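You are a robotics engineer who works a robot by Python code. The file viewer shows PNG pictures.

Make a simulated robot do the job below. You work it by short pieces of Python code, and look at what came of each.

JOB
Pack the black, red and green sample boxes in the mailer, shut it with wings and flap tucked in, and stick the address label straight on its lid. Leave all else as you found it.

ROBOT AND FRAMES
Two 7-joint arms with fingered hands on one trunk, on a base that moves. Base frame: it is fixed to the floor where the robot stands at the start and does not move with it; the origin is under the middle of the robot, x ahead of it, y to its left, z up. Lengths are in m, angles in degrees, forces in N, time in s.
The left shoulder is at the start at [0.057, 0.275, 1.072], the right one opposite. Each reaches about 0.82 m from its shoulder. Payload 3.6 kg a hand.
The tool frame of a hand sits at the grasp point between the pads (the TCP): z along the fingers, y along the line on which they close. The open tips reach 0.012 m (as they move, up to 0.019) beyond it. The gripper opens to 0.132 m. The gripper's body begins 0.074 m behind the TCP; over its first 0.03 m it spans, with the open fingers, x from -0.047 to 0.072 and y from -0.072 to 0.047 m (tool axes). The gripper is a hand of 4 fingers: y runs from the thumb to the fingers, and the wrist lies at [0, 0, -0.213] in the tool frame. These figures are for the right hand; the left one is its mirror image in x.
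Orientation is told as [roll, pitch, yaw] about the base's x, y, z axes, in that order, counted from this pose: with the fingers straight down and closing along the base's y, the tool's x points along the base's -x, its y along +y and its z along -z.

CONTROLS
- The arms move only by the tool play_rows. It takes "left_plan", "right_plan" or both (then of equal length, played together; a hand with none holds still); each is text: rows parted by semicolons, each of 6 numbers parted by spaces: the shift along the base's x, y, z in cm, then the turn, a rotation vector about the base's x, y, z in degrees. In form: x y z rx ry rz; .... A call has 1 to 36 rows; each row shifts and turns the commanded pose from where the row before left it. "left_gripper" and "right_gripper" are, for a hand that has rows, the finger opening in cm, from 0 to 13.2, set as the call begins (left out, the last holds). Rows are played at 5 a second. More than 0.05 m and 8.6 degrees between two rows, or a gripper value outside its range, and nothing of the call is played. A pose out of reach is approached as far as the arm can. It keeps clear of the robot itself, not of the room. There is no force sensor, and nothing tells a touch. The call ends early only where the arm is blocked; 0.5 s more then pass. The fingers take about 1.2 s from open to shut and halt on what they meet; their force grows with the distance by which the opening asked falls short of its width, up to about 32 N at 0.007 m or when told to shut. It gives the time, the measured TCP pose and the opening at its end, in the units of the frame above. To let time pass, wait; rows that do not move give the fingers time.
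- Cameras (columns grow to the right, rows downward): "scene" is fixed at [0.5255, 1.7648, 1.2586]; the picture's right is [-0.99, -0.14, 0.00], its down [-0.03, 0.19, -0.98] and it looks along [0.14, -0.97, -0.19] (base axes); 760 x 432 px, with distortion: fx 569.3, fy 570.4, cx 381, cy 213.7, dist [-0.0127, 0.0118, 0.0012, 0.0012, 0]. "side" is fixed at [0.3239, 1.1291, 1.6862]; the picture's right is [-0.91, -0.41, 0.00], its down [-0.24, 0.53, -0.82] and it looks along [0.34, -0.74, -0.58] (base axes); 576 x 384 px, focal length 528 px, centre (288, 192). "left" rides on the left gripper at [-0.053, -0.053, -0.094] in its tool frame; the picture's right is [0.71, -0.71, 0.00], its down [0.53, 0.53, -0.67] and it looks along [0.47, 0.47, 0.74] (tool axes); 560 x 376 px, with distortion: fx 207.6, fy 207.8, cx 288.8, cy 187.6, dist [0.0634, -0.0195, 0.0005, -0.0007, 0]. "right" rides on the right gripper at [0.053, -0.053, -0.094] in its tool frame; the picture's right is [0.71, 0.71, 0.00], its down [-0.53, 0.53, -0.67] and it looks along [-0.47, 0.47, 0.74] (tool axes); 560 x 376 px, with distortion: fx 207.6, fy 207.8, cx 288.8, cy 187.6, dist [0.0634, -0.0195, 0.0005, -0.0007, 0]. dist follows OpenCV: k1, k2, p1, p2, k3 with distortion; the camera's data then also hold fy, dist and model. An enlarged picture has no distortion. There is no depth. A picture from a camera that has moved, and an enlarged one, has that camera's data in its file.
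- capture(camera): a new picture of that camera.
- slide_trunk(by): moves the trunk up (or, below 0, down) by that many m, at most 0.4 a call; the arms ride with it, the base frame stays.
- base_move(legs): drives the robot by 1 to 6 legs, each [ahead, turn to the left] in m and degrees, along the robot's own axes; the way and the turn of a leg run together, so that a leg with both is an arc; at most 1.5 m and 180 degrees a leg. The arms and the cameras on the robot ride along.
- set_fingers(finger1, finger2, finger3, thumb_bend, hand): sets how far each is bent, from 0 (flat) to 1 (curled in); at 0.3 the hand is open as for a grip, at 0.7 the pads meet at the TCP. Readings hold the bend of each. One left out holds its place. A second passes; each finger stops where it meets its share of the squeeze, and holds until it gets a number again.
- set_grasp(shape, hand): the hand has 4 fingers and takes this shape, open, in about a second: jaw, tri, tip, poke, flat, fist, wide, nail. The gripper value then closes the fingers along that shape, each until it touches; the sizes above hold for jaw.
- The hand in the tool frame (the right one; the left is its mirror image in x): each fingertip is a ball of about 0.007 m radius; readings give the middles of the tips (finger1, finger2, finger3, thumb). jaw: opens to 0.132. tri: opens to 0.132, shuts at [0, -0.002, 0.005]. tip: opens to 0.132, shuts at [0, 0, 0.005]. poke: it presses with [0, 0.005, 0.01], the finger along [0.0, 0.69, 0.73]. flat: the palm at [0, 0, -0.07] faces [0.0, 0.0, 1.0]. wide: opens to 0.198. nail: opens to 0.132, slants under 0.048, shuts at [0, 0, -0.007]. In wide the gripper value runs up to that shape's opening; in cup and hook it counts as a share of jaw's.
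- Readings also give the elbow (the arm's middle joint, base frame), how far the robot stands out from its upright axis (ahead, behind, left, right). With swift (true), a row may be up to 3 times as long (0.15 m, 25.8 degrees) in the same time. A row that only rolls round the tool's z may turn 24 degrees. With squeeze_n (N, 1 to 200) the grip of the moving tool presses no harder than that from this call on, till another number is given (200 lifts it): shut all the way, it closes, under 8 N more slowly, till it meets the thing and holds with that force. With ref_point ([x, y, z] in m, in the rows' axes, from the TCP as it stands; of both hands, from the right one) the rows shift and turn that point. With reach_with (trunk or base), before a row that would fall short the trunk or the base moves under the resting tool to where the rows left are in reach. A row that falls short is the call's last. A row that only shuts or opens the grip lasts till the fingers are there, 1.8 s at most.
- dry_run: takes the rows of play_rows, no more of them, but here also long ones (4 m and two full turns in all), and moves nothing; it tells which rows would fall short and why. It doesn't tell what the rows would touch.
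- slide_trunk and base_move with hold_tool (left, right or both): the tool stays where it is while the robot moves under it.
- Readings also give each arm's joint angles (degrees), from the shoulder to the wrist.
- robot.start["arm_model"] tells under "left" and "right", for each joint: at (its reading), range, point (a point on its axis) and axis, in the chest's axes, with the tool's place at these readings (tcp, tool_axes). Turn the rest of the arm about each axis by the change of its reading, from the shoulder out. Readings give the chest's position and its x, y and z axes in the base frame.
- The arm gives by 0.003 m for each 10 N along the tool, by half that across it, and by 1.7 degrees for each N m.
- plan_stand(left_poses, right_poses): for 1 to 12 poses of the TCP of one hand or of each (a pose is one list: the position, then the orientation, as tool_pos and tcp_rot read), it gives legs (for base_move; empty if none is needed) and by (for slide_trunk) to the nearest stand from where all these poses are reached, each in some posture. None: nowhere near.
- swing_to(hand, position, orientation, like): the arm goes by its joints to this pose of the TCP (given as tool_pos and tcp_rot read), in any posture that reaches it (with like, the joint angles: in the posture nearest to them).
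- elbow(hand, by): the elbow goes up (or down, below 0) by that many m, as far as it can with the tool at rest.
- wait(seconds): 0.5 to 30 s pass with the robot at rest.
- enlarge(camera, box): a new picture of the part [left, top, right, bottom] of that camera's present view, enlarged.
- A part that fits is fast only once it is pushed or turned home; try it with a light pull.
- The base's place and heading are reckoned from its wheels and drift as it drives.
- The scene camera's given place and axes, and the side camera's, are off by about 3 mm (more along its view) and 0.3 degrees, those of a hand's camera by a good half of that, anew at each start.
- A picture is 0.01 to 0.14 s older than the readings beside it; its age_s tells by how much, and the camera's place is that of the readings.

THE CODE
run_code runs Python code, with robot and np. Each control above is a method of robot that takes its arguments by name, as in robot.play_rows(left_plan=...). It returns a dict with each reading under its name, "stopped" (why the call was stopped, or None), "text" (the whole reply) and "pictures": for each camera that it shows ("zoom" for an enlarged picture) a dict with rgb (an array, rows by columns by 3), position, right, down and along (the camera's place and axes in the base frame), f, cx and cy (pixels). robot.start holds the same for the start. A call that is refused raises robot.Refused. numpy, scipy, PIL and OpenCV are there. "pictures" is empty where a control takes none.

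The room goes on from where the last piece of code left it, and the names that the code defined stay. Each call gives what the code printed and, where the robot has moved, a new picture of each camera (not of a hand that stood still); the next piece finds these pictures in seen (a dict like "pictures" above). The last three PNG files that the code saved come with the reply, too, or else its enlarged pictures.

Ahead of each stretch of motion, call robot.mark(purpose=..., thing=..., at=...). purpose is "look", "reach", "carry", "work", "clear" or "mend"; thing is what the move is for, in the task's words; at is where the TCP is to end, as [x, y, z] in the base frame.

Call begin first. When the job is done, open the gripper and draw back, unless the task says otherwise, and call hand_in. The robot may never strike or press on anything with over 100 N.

Request:
begin()

```text
The code runs in /workdir/runs/start0.
clock: 0.0
left_tool_pos: [0.4167, 0.0437, 1.0821]
left_tcp_rot: [0.0, 0.1, 0.0]
left_finger_gap: 0.1317
left_shape: jaw
left_bend: [0.3, 0.3, 0.3, 0.3]
left_fingertips: [[-0.0733, -0.0001, 0.0049], [-0.0005, 0.0733, 0.0047], [0.0733, 0.0001, 0.005], [-0.0006, -0.0724, 0.0044]]
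left_joint angles: [110.0, 33.7, -56.2, 85.0, -71.5, 111.4, -8.6]
left_elbow: [0.3474, 0.3013, 1.1825]
right_tool_pos: [0.4005, -0.2995, 1.1053]
right_tcp_rot: [0.0, 0.1, 0.0]
right_finger_gap: 0.1319
right_shape: jaw
right_bend: [0.3, 0.3, 0.3, 0.3]
right_fingertips: [[0.0727, -0.0003, 0.0047], [-0.0001, 0.072, 0.0055], [-0.0716, -0.0001, 0.0055], [-0.0008, -0.073, 0.0052]]
right_joint angles: [102.6, 75.8, -55.5, 101.9, -62.6, 115.2, 147.9]
right_elbow: [0.2412, -0.4997, 1.1831]
trunk travel left (down, up): [-0.325, 0.351]
robot x, y, heading: [0.0002, 0.0014, -0.0]
stands out: [0.497, 0.25, 0.37, 0.57]
chest position: [0.0189, 0.0013, 1.047]
chest axes: [[0.9969, 0.0, -0.0788], [0.0, 1.0, 0.0], [0.0788, 0.0, 0.9969]]
at 0 s; pictures: scene, right, left, side
```

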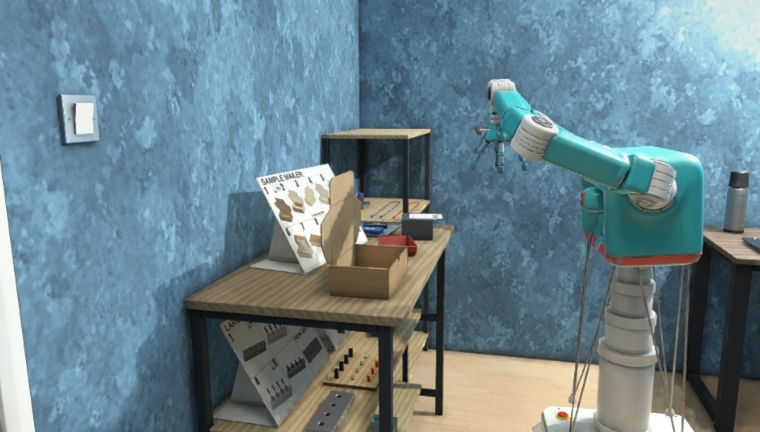

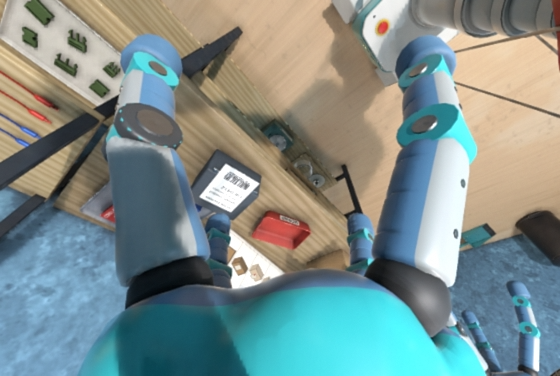

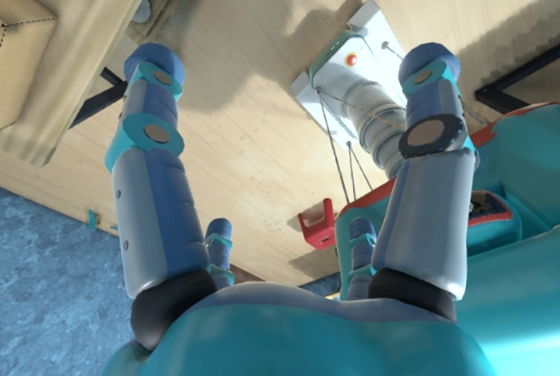

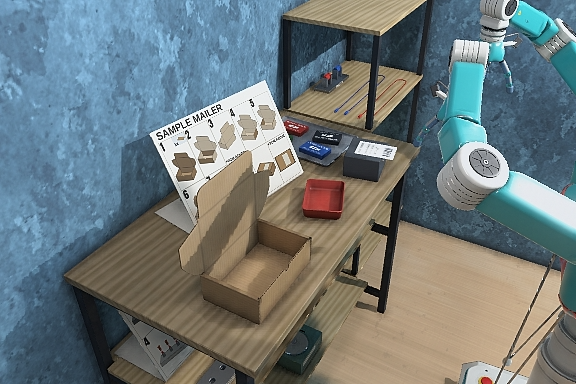

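```python
from PIL import Image
import cv2, json
print(robot.start.keys())
print(robot.start["arm_model"])
def save(p,name):
    Image.fromarray(p['rgb']).save(name)
z=robot.enlarge(camera="side",box=[140,70,320,230]); save(z['pictures']['zoom'],'a.png'); print({k:v for k,v in z['pictures']['zoom'].items() if k!='rgb'}, z['pictures']['zoom']['rgb'].shape)
z=robot.enlarge(camera="side",box=[270,100,410,200]); save(z['pictures']['zoom'],'b.png')
z=robot.enlarge(camera="side",box=[160,150,340,335]); save(z['pictures']['zoom'],'c.png')
```

```text
dict_keys(['stopped', 'text', 'clock', 'left_tool_pos', 'left_tcp_rot', 'left_finger_gap', 'left_shape', 'left_bend', 'left_fingertips', 'left_joint angles', 'left_elbow', 'right_tool_pos', 'right_tcp_rot', 'right_finger_gap', 'right_shape', 'right_bend', 'right_fingertips', 'right_joint angles', 'right_elbow', 'trunk travel left (down, up)', 'robot x, y, heading', 'stands out', 'chest position', 'chest axes', 'pictures', 'arm_model'])
{'left': {'at': [109.99, 33.73, -56.23, 85.0, -71.52, 111.37, -8.61], 'range': [[-66.0, 170.0], [-23.0, 147.0], [-147.0, 147.0], [2.0, 144.0], [-164.0, 164.0], [-115.0, 115.0], [-172.0, 172.0]], 'point': [[0.0189, 0.2146, 0.0014], [0.0377, 0.2747, 0.0272], [0.122, 0.2911, 0.0645], [0.3196, 0.3019, 0.1613], [0.3559, 0.2245, 0.2065], [0.3775, 0.0442, 0.2798], [0.3818, 0.0442, 0.225]], 'axis': [[0.0003, -0.9553, -0.2955], [-0.3427, -0.2777, 0.8975], [-0.9005, -0.1751, -0.398], [0.4337, -0.2943, -0.8517], [-0.1103, 0.9207, -0.3743], [0.9856, 0.1498, 0.078], [-0.0789, 0.0001, 0.9969]], 'slides': [False, False, False, False, False, False, False], 'tcp': [0.3943, 0.0442, 0.0676], 'tool_axes': [[-0.9969, -0.0001, -0.0789], [-0.0001, 1.0, -0.0001], [0.0789, -0.0001, -0.9969]]}, 'right': {'at': [102.58, 75.81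, -55.46, 101.87, -62.58, 115.23, 147.88], 'range': [[-66.0, 170.0], [-23.0, 147.0], [-147.0, 147.0], [2.0, 144.0], [-164.0, 164.0], [-115.0, 115.0], [-172.0, 172.0]], 'point': [[0.0189, -0.2145, 0.0014], [0.0385, -0.2753, 0.0249], [0.086, -0.3485, 0.0587], [0.2133, -0.5013, 0.1535], [0.2723, -0.4493, 0.2098], [0.3596, -0.2993, 0.3004], [0.3639, -0.2993, 0.2456]], 'axis': [[-0.0003, -0.9553, 0.2955], [0.2187, -0.2885, -0.9322], [0.5079, -0.7821, 0.3612], [-0.6526, -0.0756, 0.7539], [0.4459, 0.7662, 0.4628], [-0.8443, 0.5317, -0.0667], [0.0788, 0.0, -0.9969]], 'slides': [False, False, False, False, False, False, False], 'tcp': [0.3764, -0.2993, 0.0882], 'tool_axes': [[-0.9969, 0.0, -0.0788], [0.0, 1.0, 0.0], [0.0788, 0.0, -0.9969]]}}
{'position': array([0.3239, 1.1291, 1.6862]), 'right': array([-0.9101, -0.4144,  0.    ]), 'down': array([-0.2391,  0.5252, -0.8167]), 'along': array([ 0.3384, -0.7433, -0.577 ]), 'f': 1266.0, 'cx': 427.2, 'cy': 292.8, 'age_s': 0.017} (384, 576, 3)
at 0 s; pictures: a.png, b.png, c.png
```

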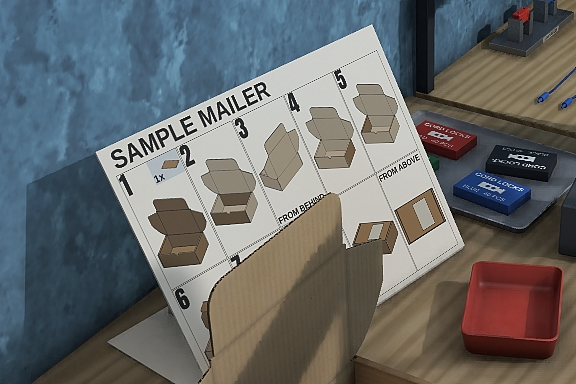

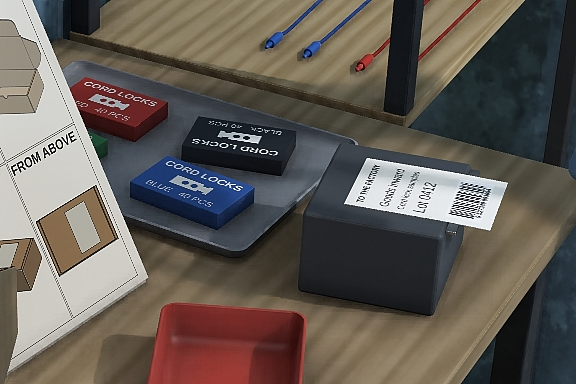

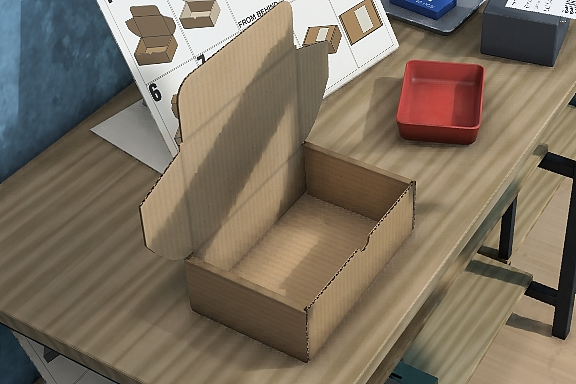

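```python
def zoom(cam,box,name=None,up=1):
    z=robot.enlarge(camera=cam,box=box)['pictures']['zoom']
    if name:
        im=Image.fromarray(z['rgb'])
        if up!=1: im=im.resize((int(im.width*up),int(im.height*up)),Image.LANCZOS)
        im.save(name)
    return z
zoom("side",[150,105,246,185],'a.png',2)
zoom("side",[215,80,311,180],'b.png',2)
zoom("scene",[240,155,375,290],'c.png',2)
```

```text
at 0 s; pictures: a.png, b.png, c.png
```

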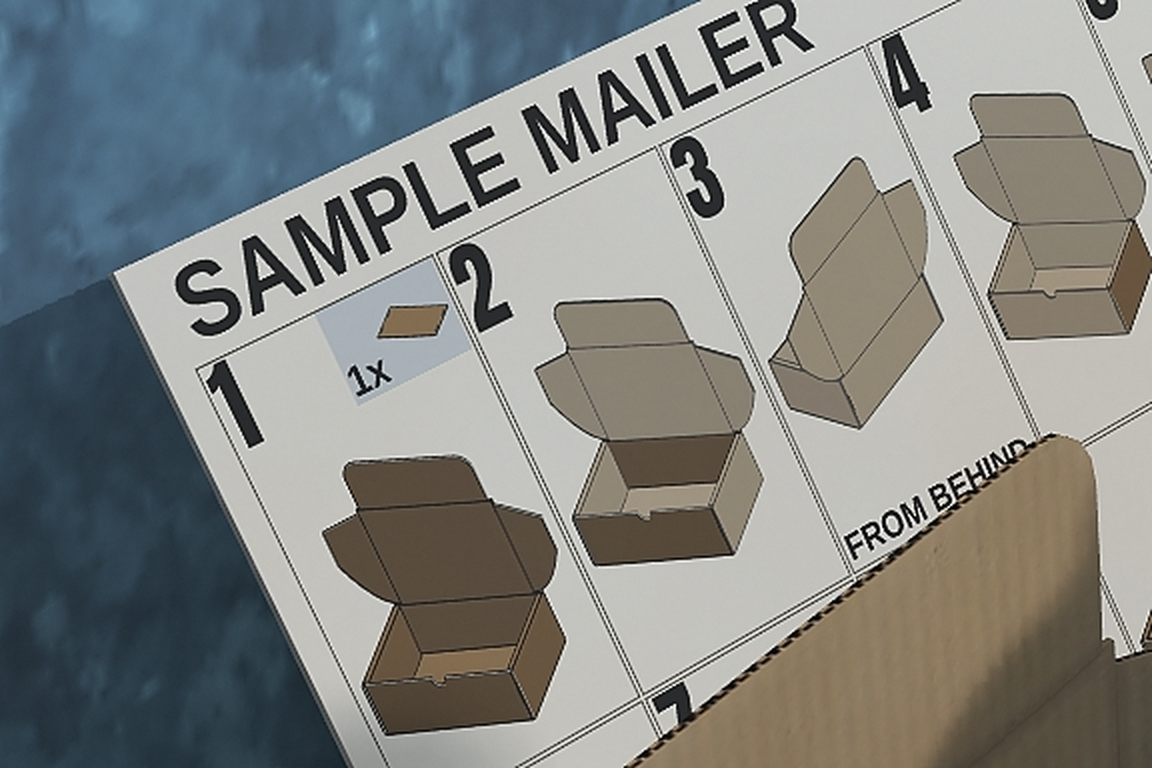

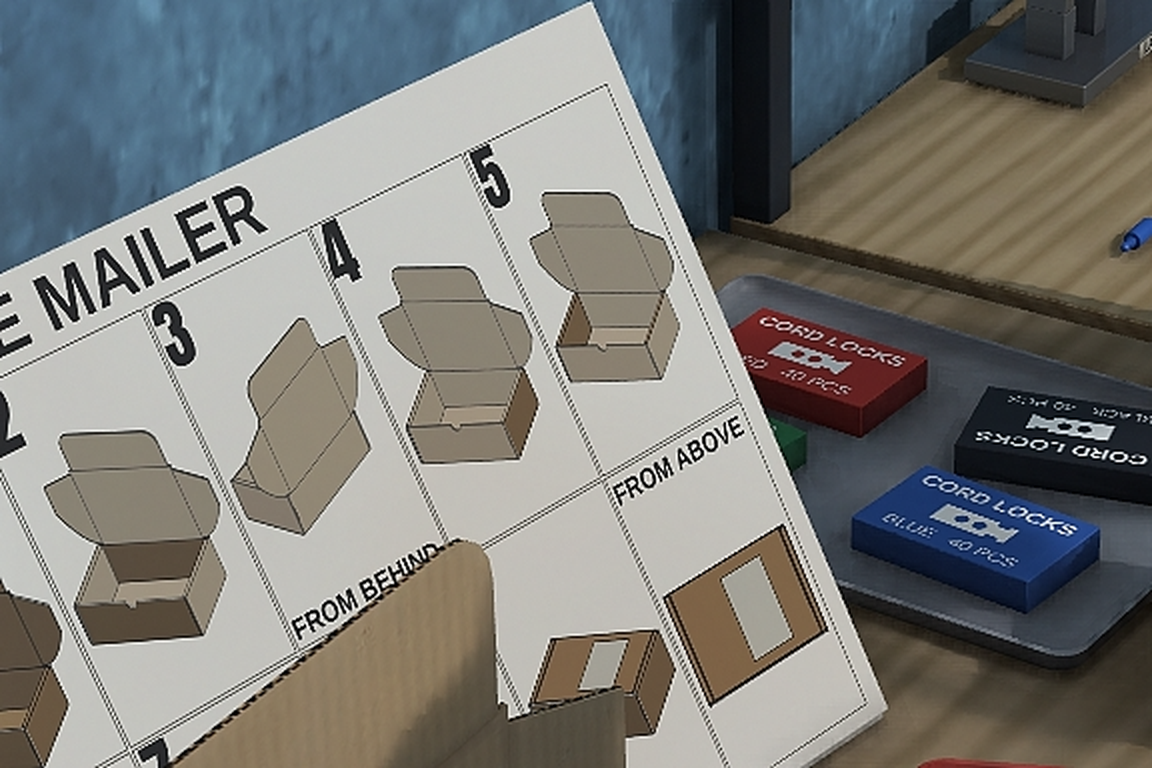

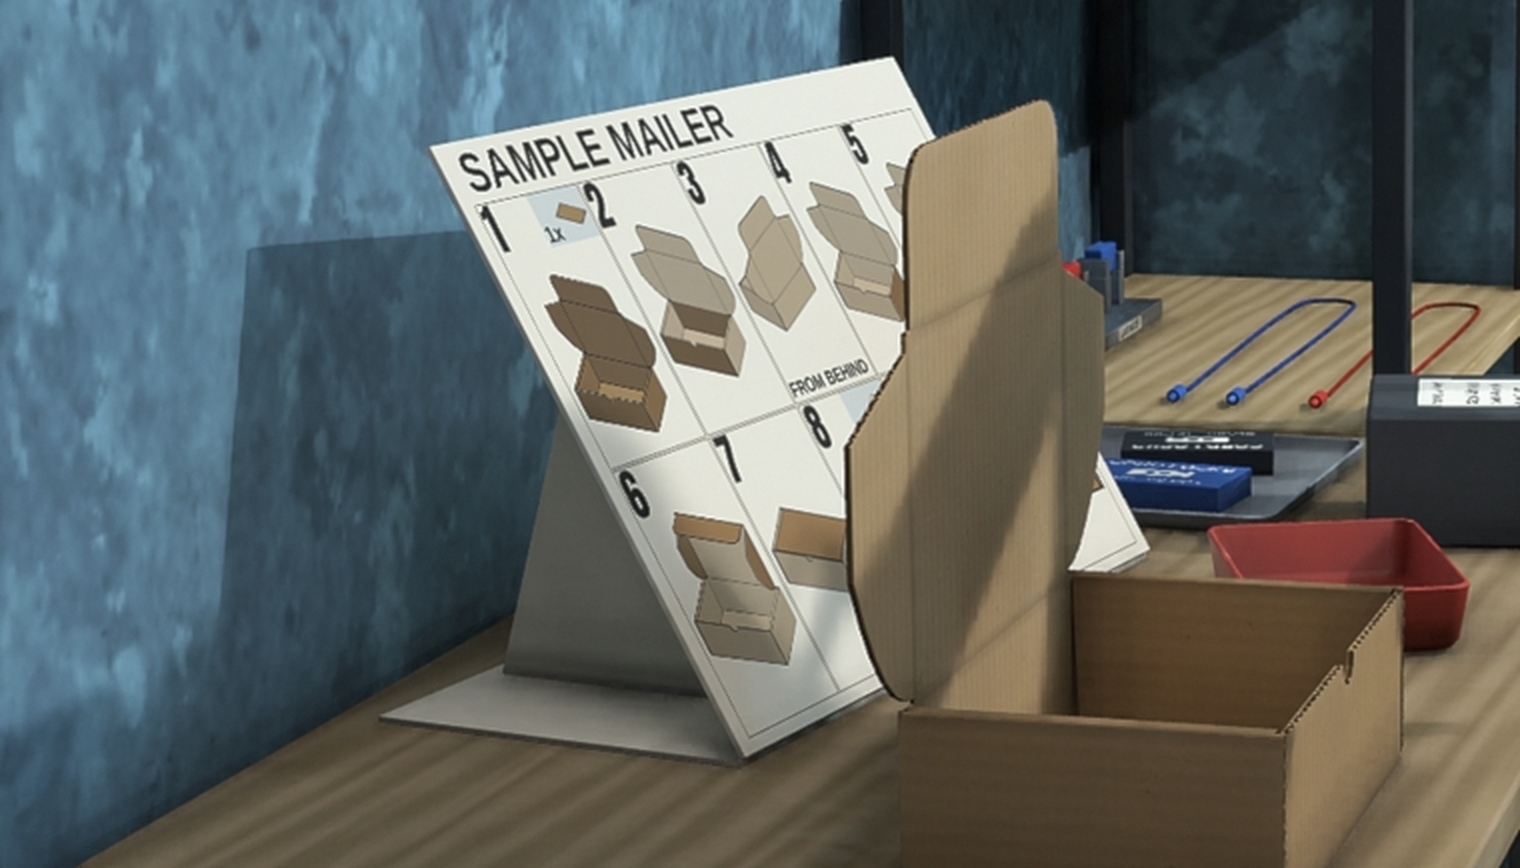

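```python
from PIL import ImageDraw
def ray(p,u,v):
    f=p['f']; fy=p.get('fy',f)
    x=(u-p['cx'])/f; y=(v-p['cy'])/fy
    if p.get('dist') is not None:
        K=np.array([[f,0,p['cx']],[0,fy,p['cy']],[0,0,1.]])
        x,y=cv2.undistortPointsIter(np.array([[[u,v]]],float),K,np.array(p['dist'],float),None,None,(3,100,1e-9))[0,0]
    d=np.array(p['right'])*x+np.array(p['down'])*y+np.array(p['along'])
    return np.array(p['position'],float), d/np.linalg.norm(d)
def onz(p,u,v,z):
    o,d=ray(p,u,v); return o+d*(z-o[2])/d[2]
def tri(*obs):
    A=np.zeros((3,3)); b=np.zeros(3); R=[]
    for p,u,v in obs:
        o,d=ray(p,u,v); M=np.eye(3)-np.outer(d,d); A+=M; b+=M@o; R.append((o,M))
    X=np.linalg.solve(A,b)
    return X, [round(float(np.linalg.norm(M@(X-o))),4) for o,M in R]
def proj(p,X):
    X=np.atleast_2d(np.array(X,float))-np.array(p['position'])
    c=np.stack([X@np.array(p['right']),X@np.array(p['down']),X@np.array(p['along'])],1)
    x=c[:,0]/c[:,2]; y=c[:,1]/c[:,2]
    if p.get('dist') is not None:
        k1,k2,p1,p2,k3=p['dist']; r2=x*x+y*y; g=1+k1*r2+k2*r2**2+k3*r2**3
        x,y=x*g+2*p1*x*y+p2*(r2+2*x*x), y*g+p1*(r2+2*y*y)+2*p2*x*y
    return np.stack([p['f']*x+p['cx'],p.get('fy',p['f'])*y+p['cy']],1)
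def show(z,name,up=2,grid=0,pts=None,lines=None):
    im=Image.fromarray(z['rgb']); im=im.resize((int(im.width*up),int(im.height*up)),Image.LANCZOS)
    d=ImageDraw.Draw(im)
    if pts is not None:
        for q in proj(z,pts):
            x,y=(q+0.5)*up-0.5; d.ellipse([x-3,y-3,x+3,y+3],outline=(255,0,255))
    if lines is not None:
        for L in lines:
            q=(proj(z,L)+0.5)*up-0.5; d.line([tuple(a) for a in q],fill=(0,255,0))
    im.save(name)
np.set_printoptions(precision=4,suppress=True)
print({k:v for k,v in robot.start['pictures']['scene'].items() if k!='rgb'})
Z1=zoom("side",[170,145,330,330],'a.png',2)
Z2=zoom("scene",[305,165,425,305],'b.png',2)
for z in (Z1,Z2): print({k:v for k,v in z.items() if k!='rgb'}, z['rgb'].shape)
```

```text
{'position': array([0.5255, 1.7648, 1.2586]), 'right': array([-0.9898, -0.1422,  0.    ]), 'down': array([-0.0267,  0.1856, -0.9823]), 'along': array([ 0.1396, -0.9723, -0.1875]), 'f': 569.3, 'cx': 381.0, 'cy': 213.7, 'fy': 570.4, 'dist': array([-0.0127,  0.0118,  0.0012,  0.0012,  0.    ]), 'model': 'radial', 'age_s': 0.049}
{'position': array([0.3239, 1.1291, 1.6862]), 'right': array([-0.9101, -0.4144,  0.    ]), 'down': array([-0.2391,  0.5252, -0.8167]), 'along': array([ 0.3384, -0.7433, -0.577 ]), 'f': 1095.0, 'cx': 366.9, 'cy': 97.6, 'age_s': 0.017} (384, 576, 3)
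{'position': array([0.5255, 1.7648, 1.2586]), 'right': array([-0.9898, -0.1422,  0.    ]), 'down': array([-0.0267,  0.1856, -0.9823]), 'along': array([ 0.1396, -0.9723, -0.1875]), 'f': 1767.8, 'cx': 429.6, 'cy': 151.1, 'age_s': 0.049} (434, 760, 3)
at 0 s; pictures: a.png, b.png
```

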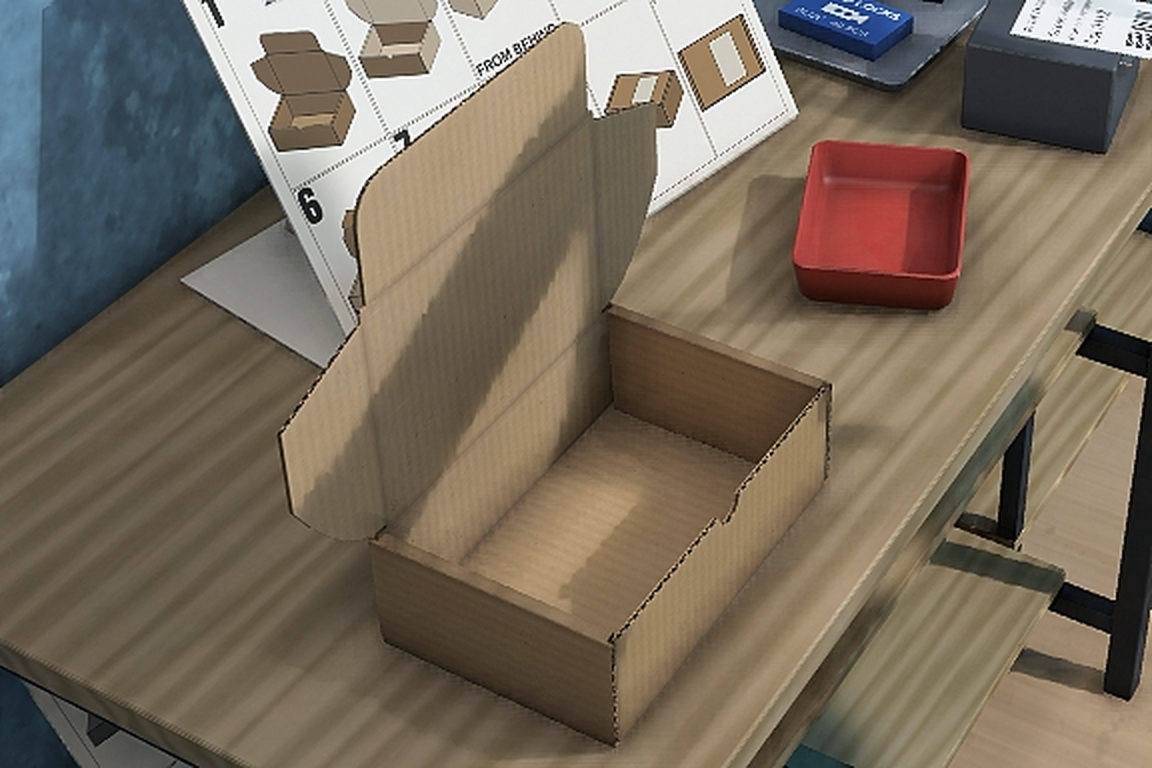

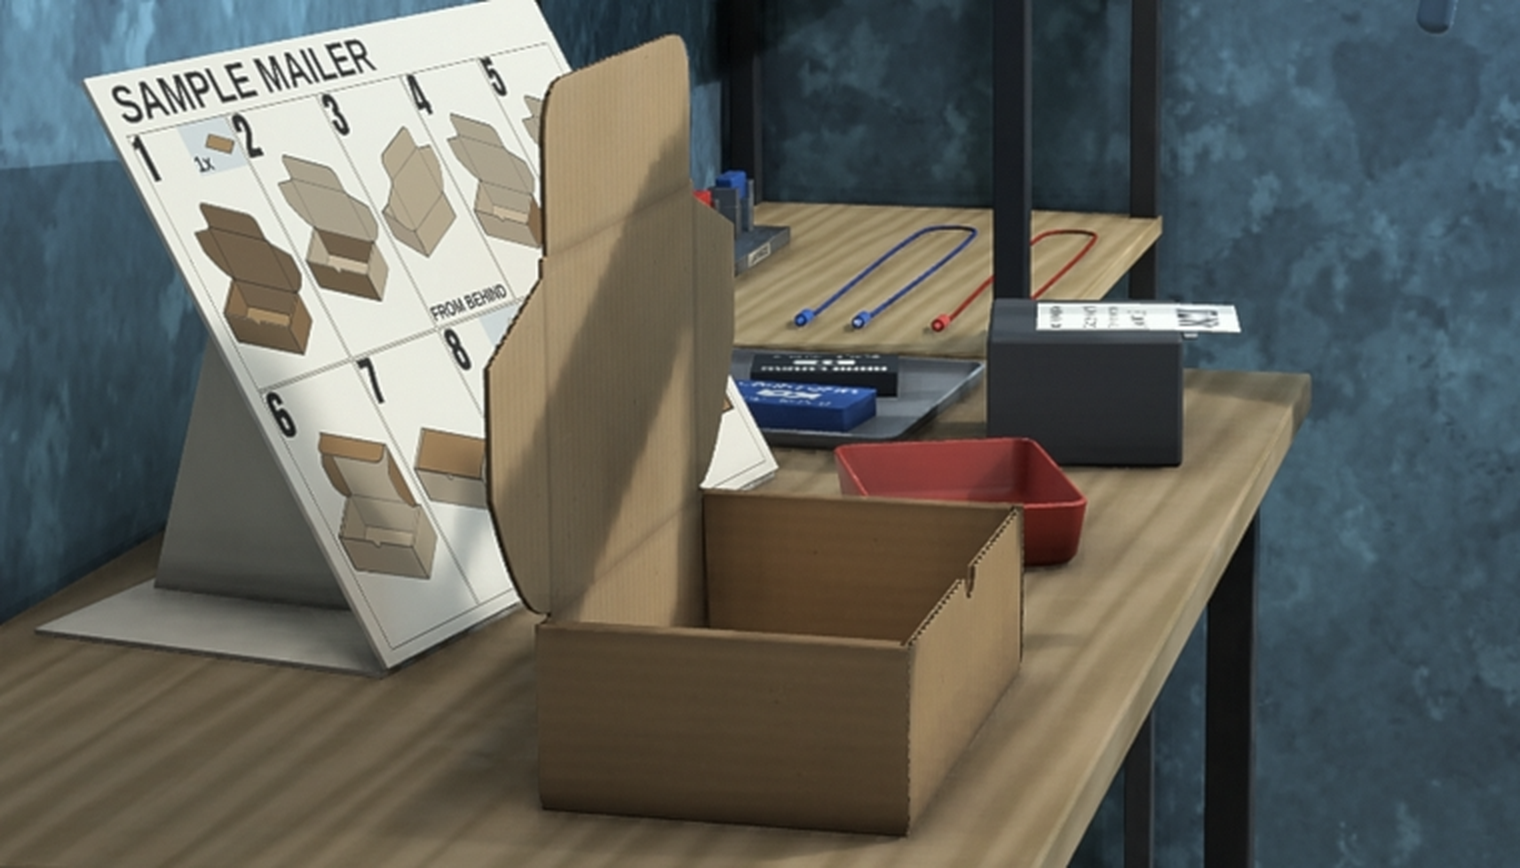

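```python
def T(a,b,A=None,B=None):
    A=A or Z1; B=B or Z2
    return tri((A,a[0]/2-.25,a[1]/2-.25),(B,b[0]/2-.25,b[1]/2-.25))
P={'FL_bot':((616,745),(908,835)),'FL_top':((613,641),(906,645)),'BL_bot':((384,640),(541,808)),'BL_top':((373,540),(537,625)),
'FR_top':((831,385),(1022,507)),'FR_bot':((828,476),(1022,660)),'BR_top':((611,303),(703,489)),
'wingL_tip':((279,434),(485,369)),'wingL_2':((291,513),(490,503)),'lidL_top':((361,311),(540,259)),'lidR_top':((594,118),(693,194)),'wingR_tip':((656,103),(732,220)),
'notch':((727,523),(969,595)),'cardBL':((0,0),(0,0)),'cardBR':((799,116),(777,468)),'cardfoot':((181,281),(36,631)),'disp_FLb':((1105,152),(1181,464)),}
for k,(a,b) in P.items(): print(k,*T(a,b))
Z3=zoom("side",[275,105,405,190],'a.png',2)
Z4=zoom("scene",[355,200,455,257],'b.png',2)
```

```text
FL_bot [0.6952 0.459  0.7964] [0.0014, 0.0014]
FL_top [0.6957 0.4574 0.8725] [0.0007, 0.0007]
BL_bot [0.8448 0.4453 0.7954] [0.0012, 0.0012]
BL_top [0.8447 0.4444 0.8707] [0.0005, 0.0005]
FR_top [0.6729 0.2276 0.8709] [0.0004, 0.0004]
FR_bot [0.6728 0.2268 0.7995] [0.0008, 0.0008]
BR_top [0.8221 0.212  0.8706] [0.0011, 0.0011]
wingL_tip [0.8504 0.4982 0.9857] [0.001, 0.001]
wingL_2 [0.8498 0.4988 0.9343] [0.0015, 0.0015]
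lidL_top [0.8438 0.4316 1.0156] [0.0002, 0.0002]
lidR_top [0.8236 0.2209 1.009 ] [0.0008, 0.0008]
wingR_tip [0.8157 0.1609 0.9868] [0.0004, 0.0004]
notch [0.6834 0.3479 0.8628] [0.0005, 0.0005]
cardBL [1.0801 0.3865 1.1105] [0.0021, 0.0021]
cardBR [ 0.8436 -0.1275  0.7985] [0.0002, 0.0002]
cardfoot [1.1416 0.2233 0.7934] [0.0015, 0.0015]
disp_FLb [ 0.6227 -0.1766  0.7972] [0.001, 0.001]
at 0 s; pictures: a.png, b.png
```

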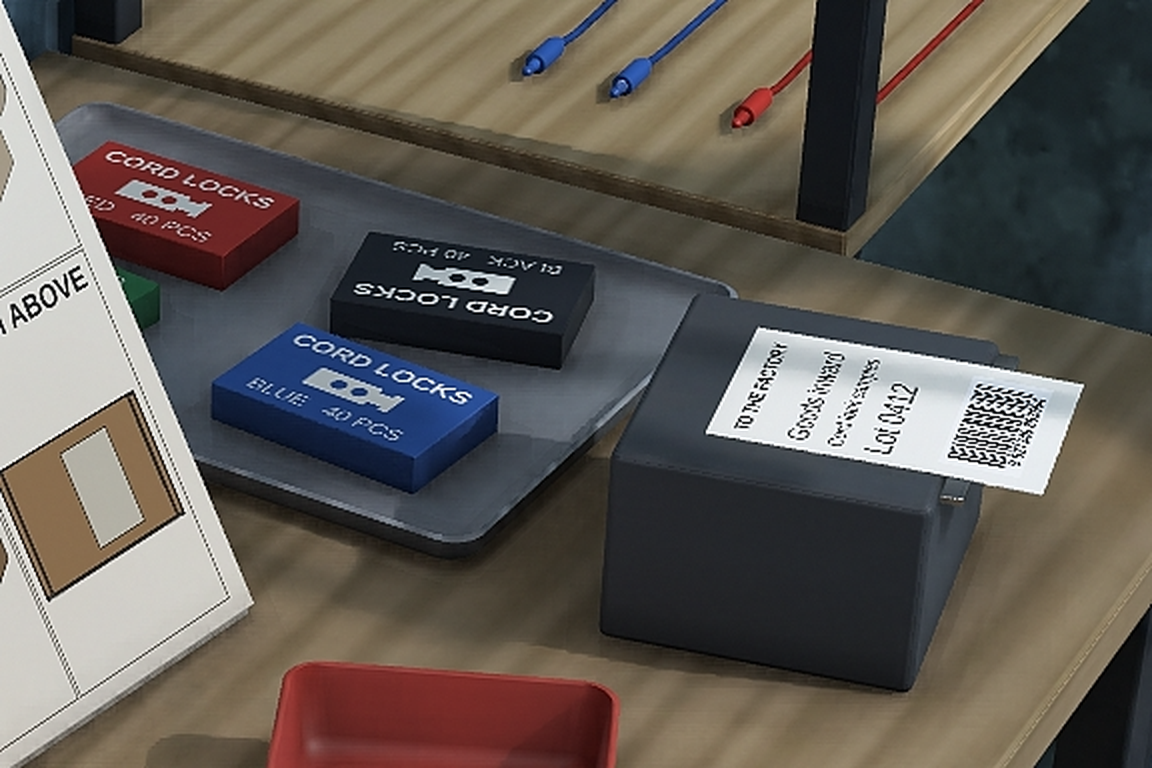

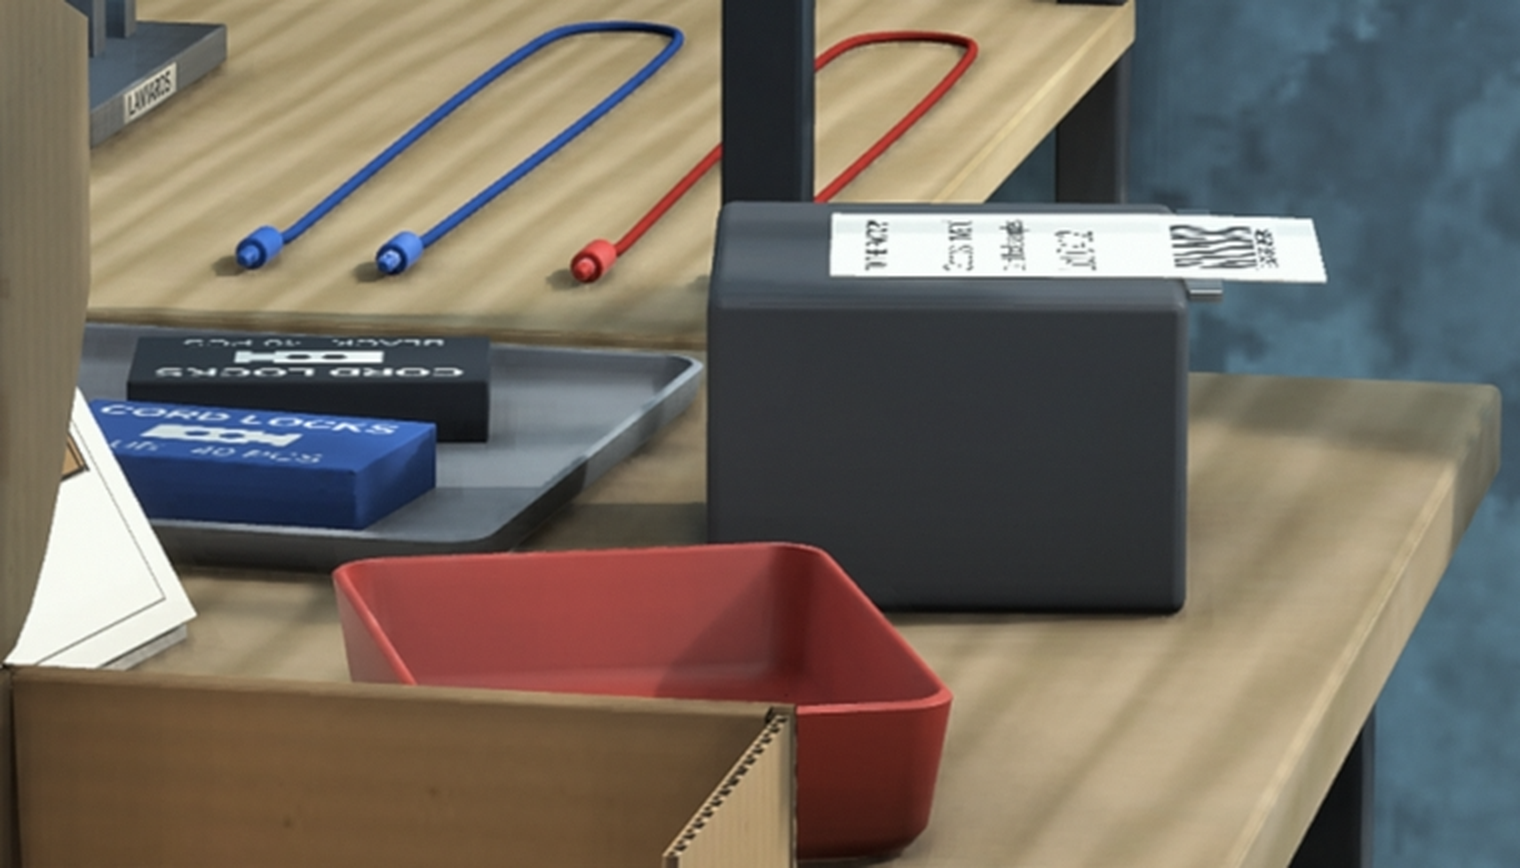

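```python
P2={'lab_BL':((706,433),(830,275)),'lab_BR':((758,327),(832,213)),'lab_FL':((1043,494),(1327,282)),'lab_FR':((1084,384),(1313,218)),
'blk_FLt':((562,334),(488,391)),'blk_FLb':((560,368),(488,441)),'blk_BLt':((331,298),(127,382)),'blk_BRt':((371,232),(137,337)),'blk_FRt':((595,264),(489,338)),
'blu_FLt':((414,459),(357,472)),'blu_FLb':((413,492),(358,529)),'blu_FRt':((499,394),(436,423)),
'dispBLb':((600,634),(708,600)), 'peel':((963,503),(1222,300)),'post_b':((797,219),(722,300))}
for k,(a,b) in P2.items(): print(k,*T(a,b,Z3,Z4))
def S(p,u,v,z,up=2): return onz(p,(u+.5)/up-.5,(v+.5)/up-.5,z)
for n,uv in {'redFL':(222,257),'redFR':(299,198),'redBR':(108,142),'grnFR':(159,284),'blkFL':(562,334),'blkFR':(595,264),'blkBR':(371,232),'blkBL':(331,298),'bluFL':(414,459),'bluFR':(499,394),'bluBR':(299,323),'bluBL':(211,385)}.items(): print(n,S(Z3,*uv,0.819))
sd=robot.start['pictures']['side']; sc=robot.start['pictures']['scene']
for n,uv in {'tabFL':(255,378),'tabBL':(64,275),'tabFR':(420,146)}.items(): print(n,onz(sd,*uv,0.796))
print('cardTL',tri((sd,149,132),(sc,256,178)))
print('cardTR',tri((sd,265,81),(sc,328,164)))
print('shelf top front-left',tri((sd,378,30),(sc,408,138)))
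print('shelf top back-left',tri((sd,282,14),(sc,322,135)))
print('shelf low front-left',tri((sd,371,130),(sc,408,220)))
zoom("right",[150,120,330,290],'c.png',2)
```

```text
lab_BL [ 0.7052 -0.1909  0.869 ] [0.0002, 0.0002]
lab_BR [ 0.7118 -0.2673  0.8689] [0.0002, 0.0002]
lab_FL [ 0.5912 -0.2006  0.8686] [0.0001, 0.0001]
lab_FR [ 0.5973 -0.2756  0.8692] [0.0001, 0.0001]
blk_FLt [ 0.8044 -0.3332  0.8091] [0.0011, 0.0011]
blk_FLb [ 0.8035 -0.3293  0.797 ] [0.0007, 0.0007]
blk_BLt [ 0.893  -0.3192  0.8114] [0.0006, 0.0006]
blk_BRt [ 0.8996 -0.375   0.811 ] [0.0, 0.0]
blk_FRt [ 0.8107 -0.3856  0.8115] [0.0006, 0.0006]
blu_FLt [ 0.8206 -0.2216  0.8122] [0.0007, 0.0007]
blu_FLb [ 0.8204 -0.2216  0.7984] [0.0008, 0.0008]
blu_FRt [ 0.8092 -0.2768  0.8125] [0.0005, 0.0005]
dispBLb [ 0.7296 -0.1645  0.797 ] [0.0003, 0.0003]
peel [ 0.6146 -0.1879  0.8662] [0.0001, 0.0001]
post_b [ 0.7567 -0.4643  0.806 ] [0.002, 0.002]
redFL [ 0.9387 -0.3192  0.819 ]
redFR [ 0.9302 -0.3751  0.819 ]
redBR [ 1.0175 -0.3869  0.819 ]
grnFR [ 0.952 -0.29   0.819]
blkFL [ 0.8003 -0.3175  0.819 ]
blkFR [ 0.8072 -0.373   0.819 ]
blkBR [ 0.8943 -0.3612  0.819 ]
blkBL [ 0.8887 -0.3071  0.819 ]
bluFL [ 0.8176 -0.2117  0.819 ]
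bluFR [ 0.8061 -0.2668  0.819 ]
bluBR [ 0.8924 -0.2846  0.819 ]
bluBL [ 0.9041 -0.2293  0.819 ]
tabFL [0.644  0.5814 0.796 ]
tabBL [1.1911 0.5175 0.796 ]
tabFR [ 0.5554 -0.4423  0.796 ]
cardTL (array([1.106 , 0.23  , 1.0575]), [0.0027, 0.0027])
cardTR (array([ 0.9899, -0.17  ,  1.0565]), [0.0001, 0.0001])
shelf top front-left (array([ 0.7502, -0.5153,  1.1327]), [0.0072, 0.0072])
shelf top back-left (array([ 1.1015, -0.5322,  1.1385]), [0.0016, 0.0016])
shelf low front-left (array([ 0.7349, -0.4667,  0.8048]), [0.0017, 0.0017])
at 0 s; pictures: c.png
```

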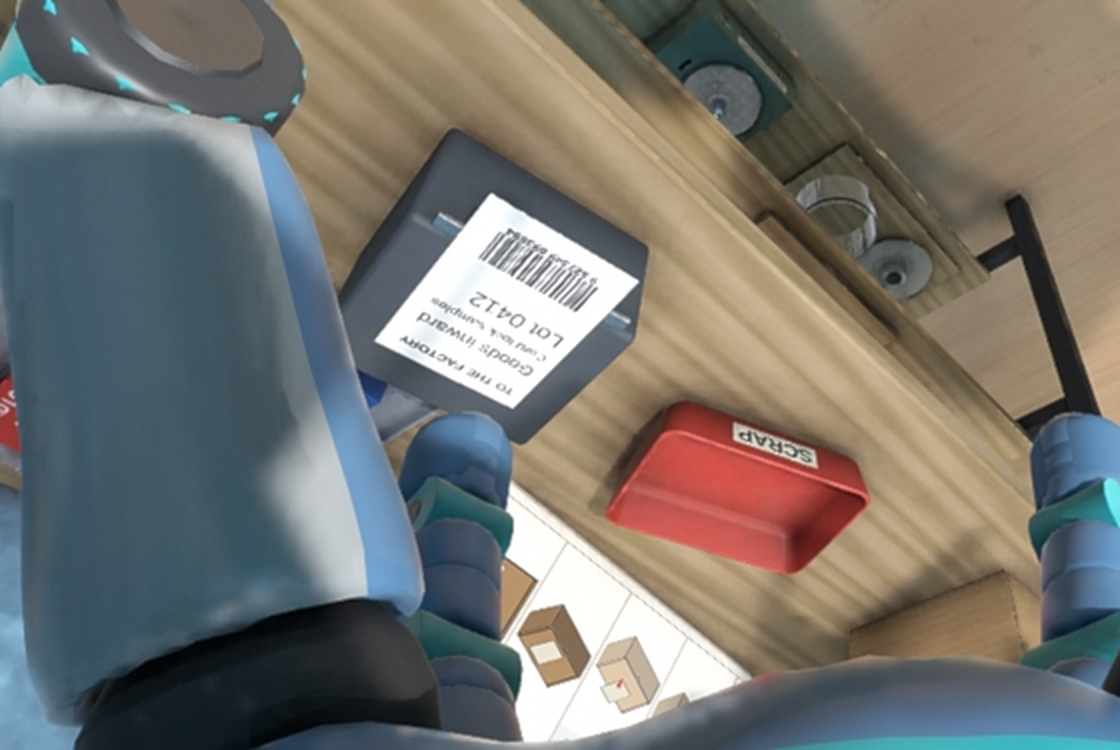

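```python
zoom("right",[215,240,285,290],'a.png',2)
zoom("side",[240,135,304,185],'b.png',2)
zoom("scene",[460,65,560,190],'c.png',2)
```

```text
at 0 s; pictures: a.png, b.png, c.png
```

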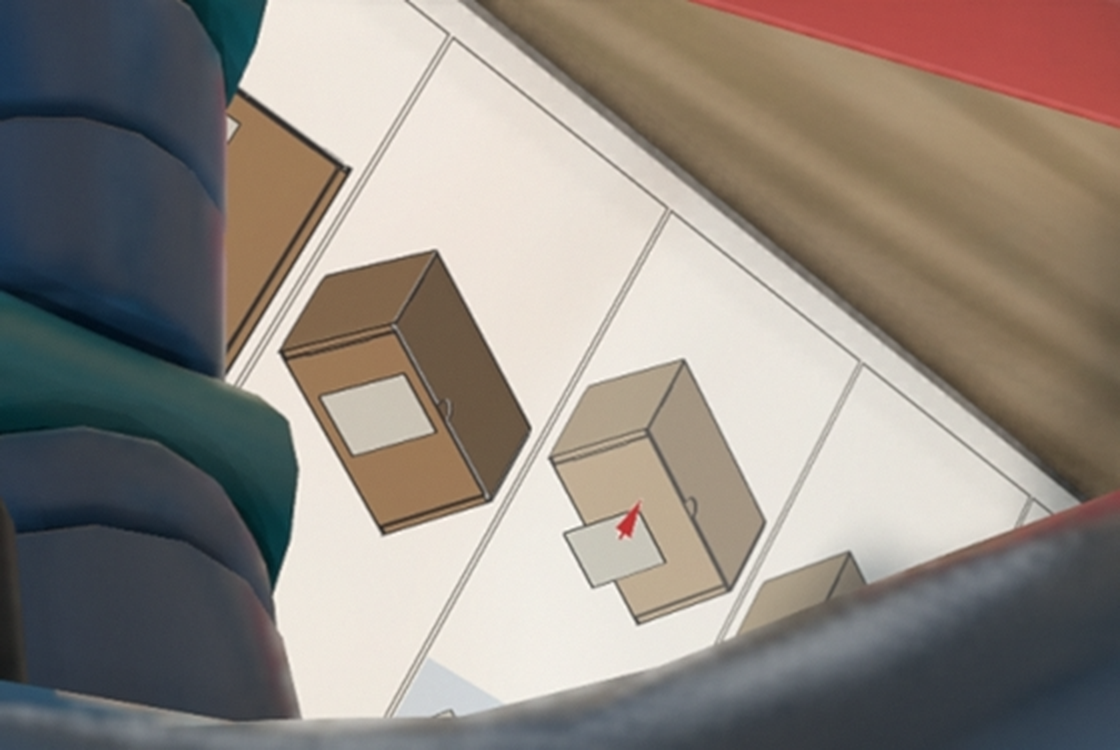

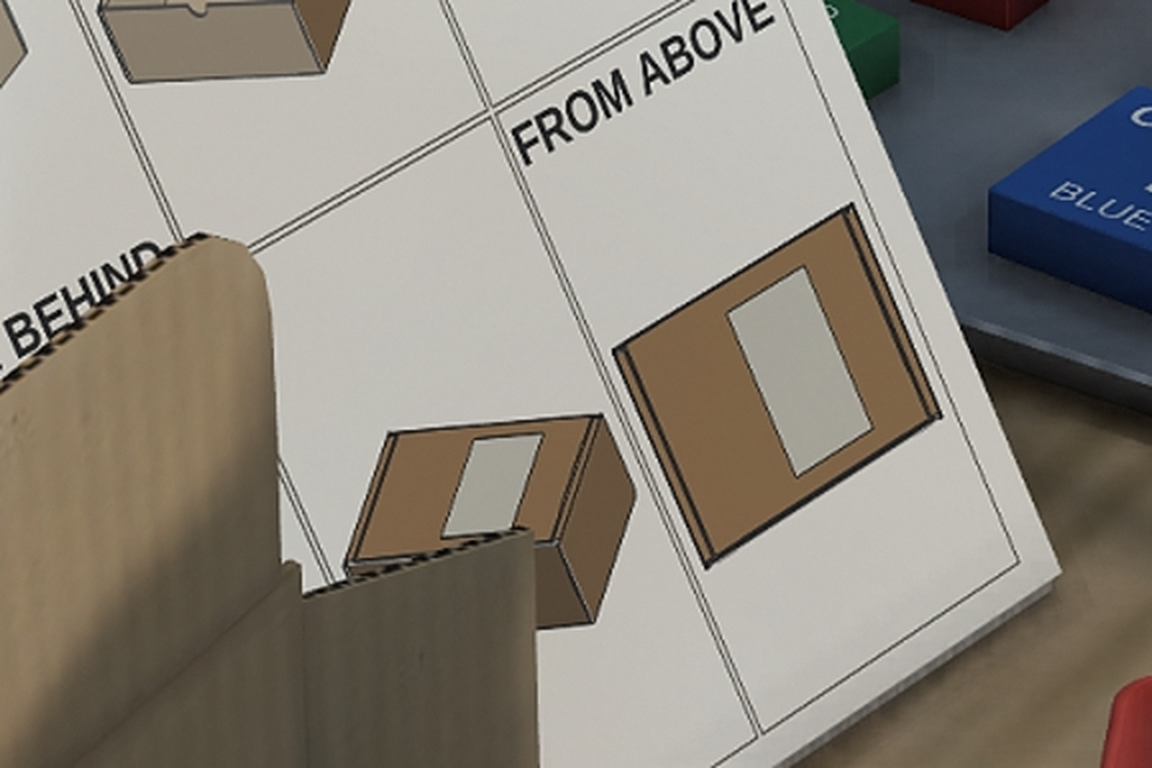

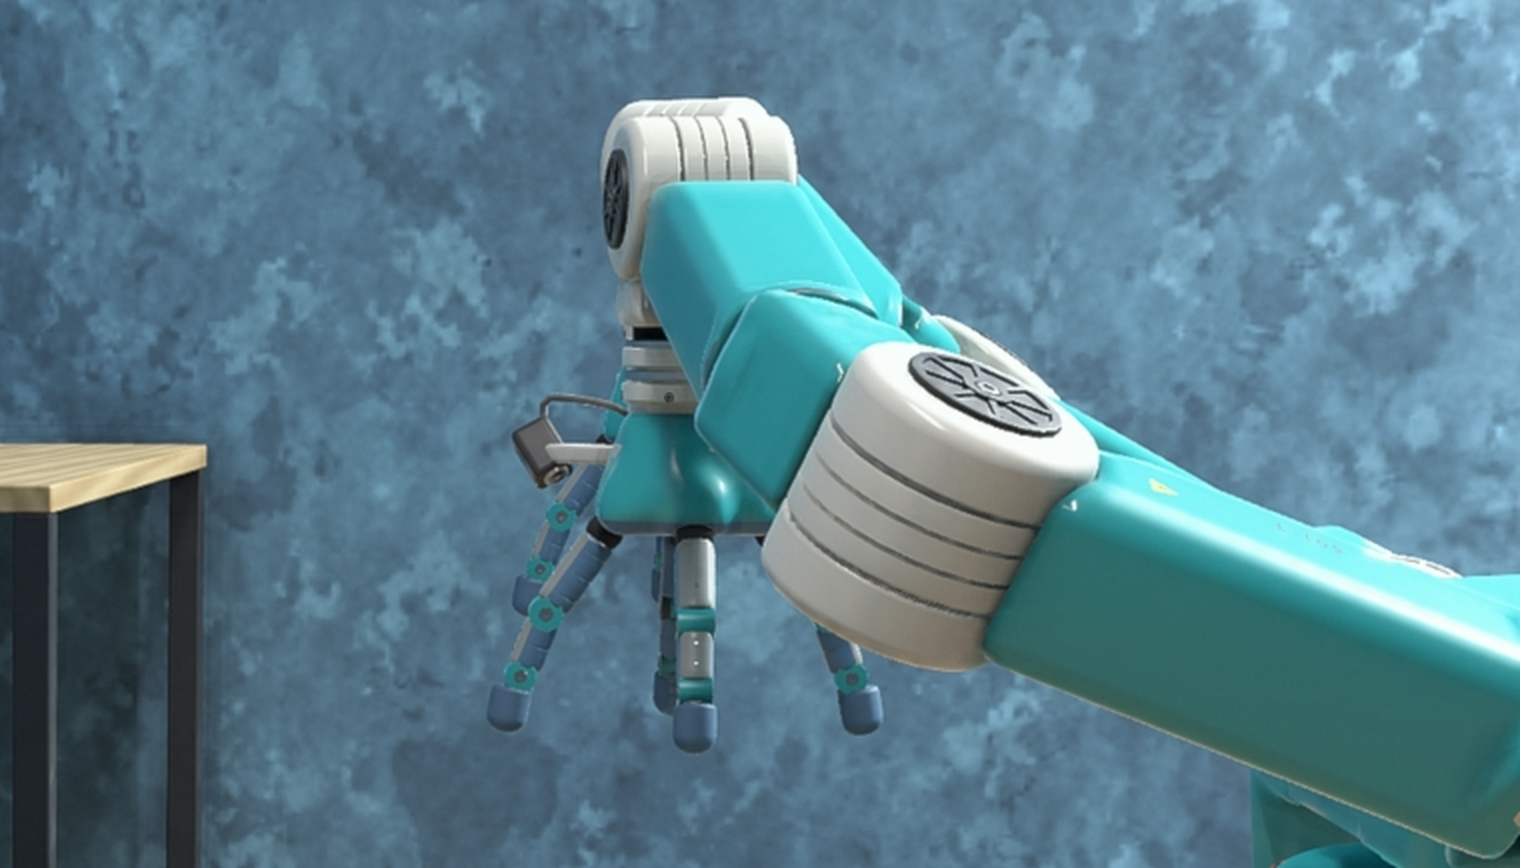

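```python
Z5=zoom("scene",[330,220,720,432],'a.png',2)
Z6=zoom("side",[230,170,576,384],'b.png',2)
Z7=zoom("left",[270,0,450,120],'c.png',2)
```

```text
at 0 s; pictures: a.png, b.png, c.png
```

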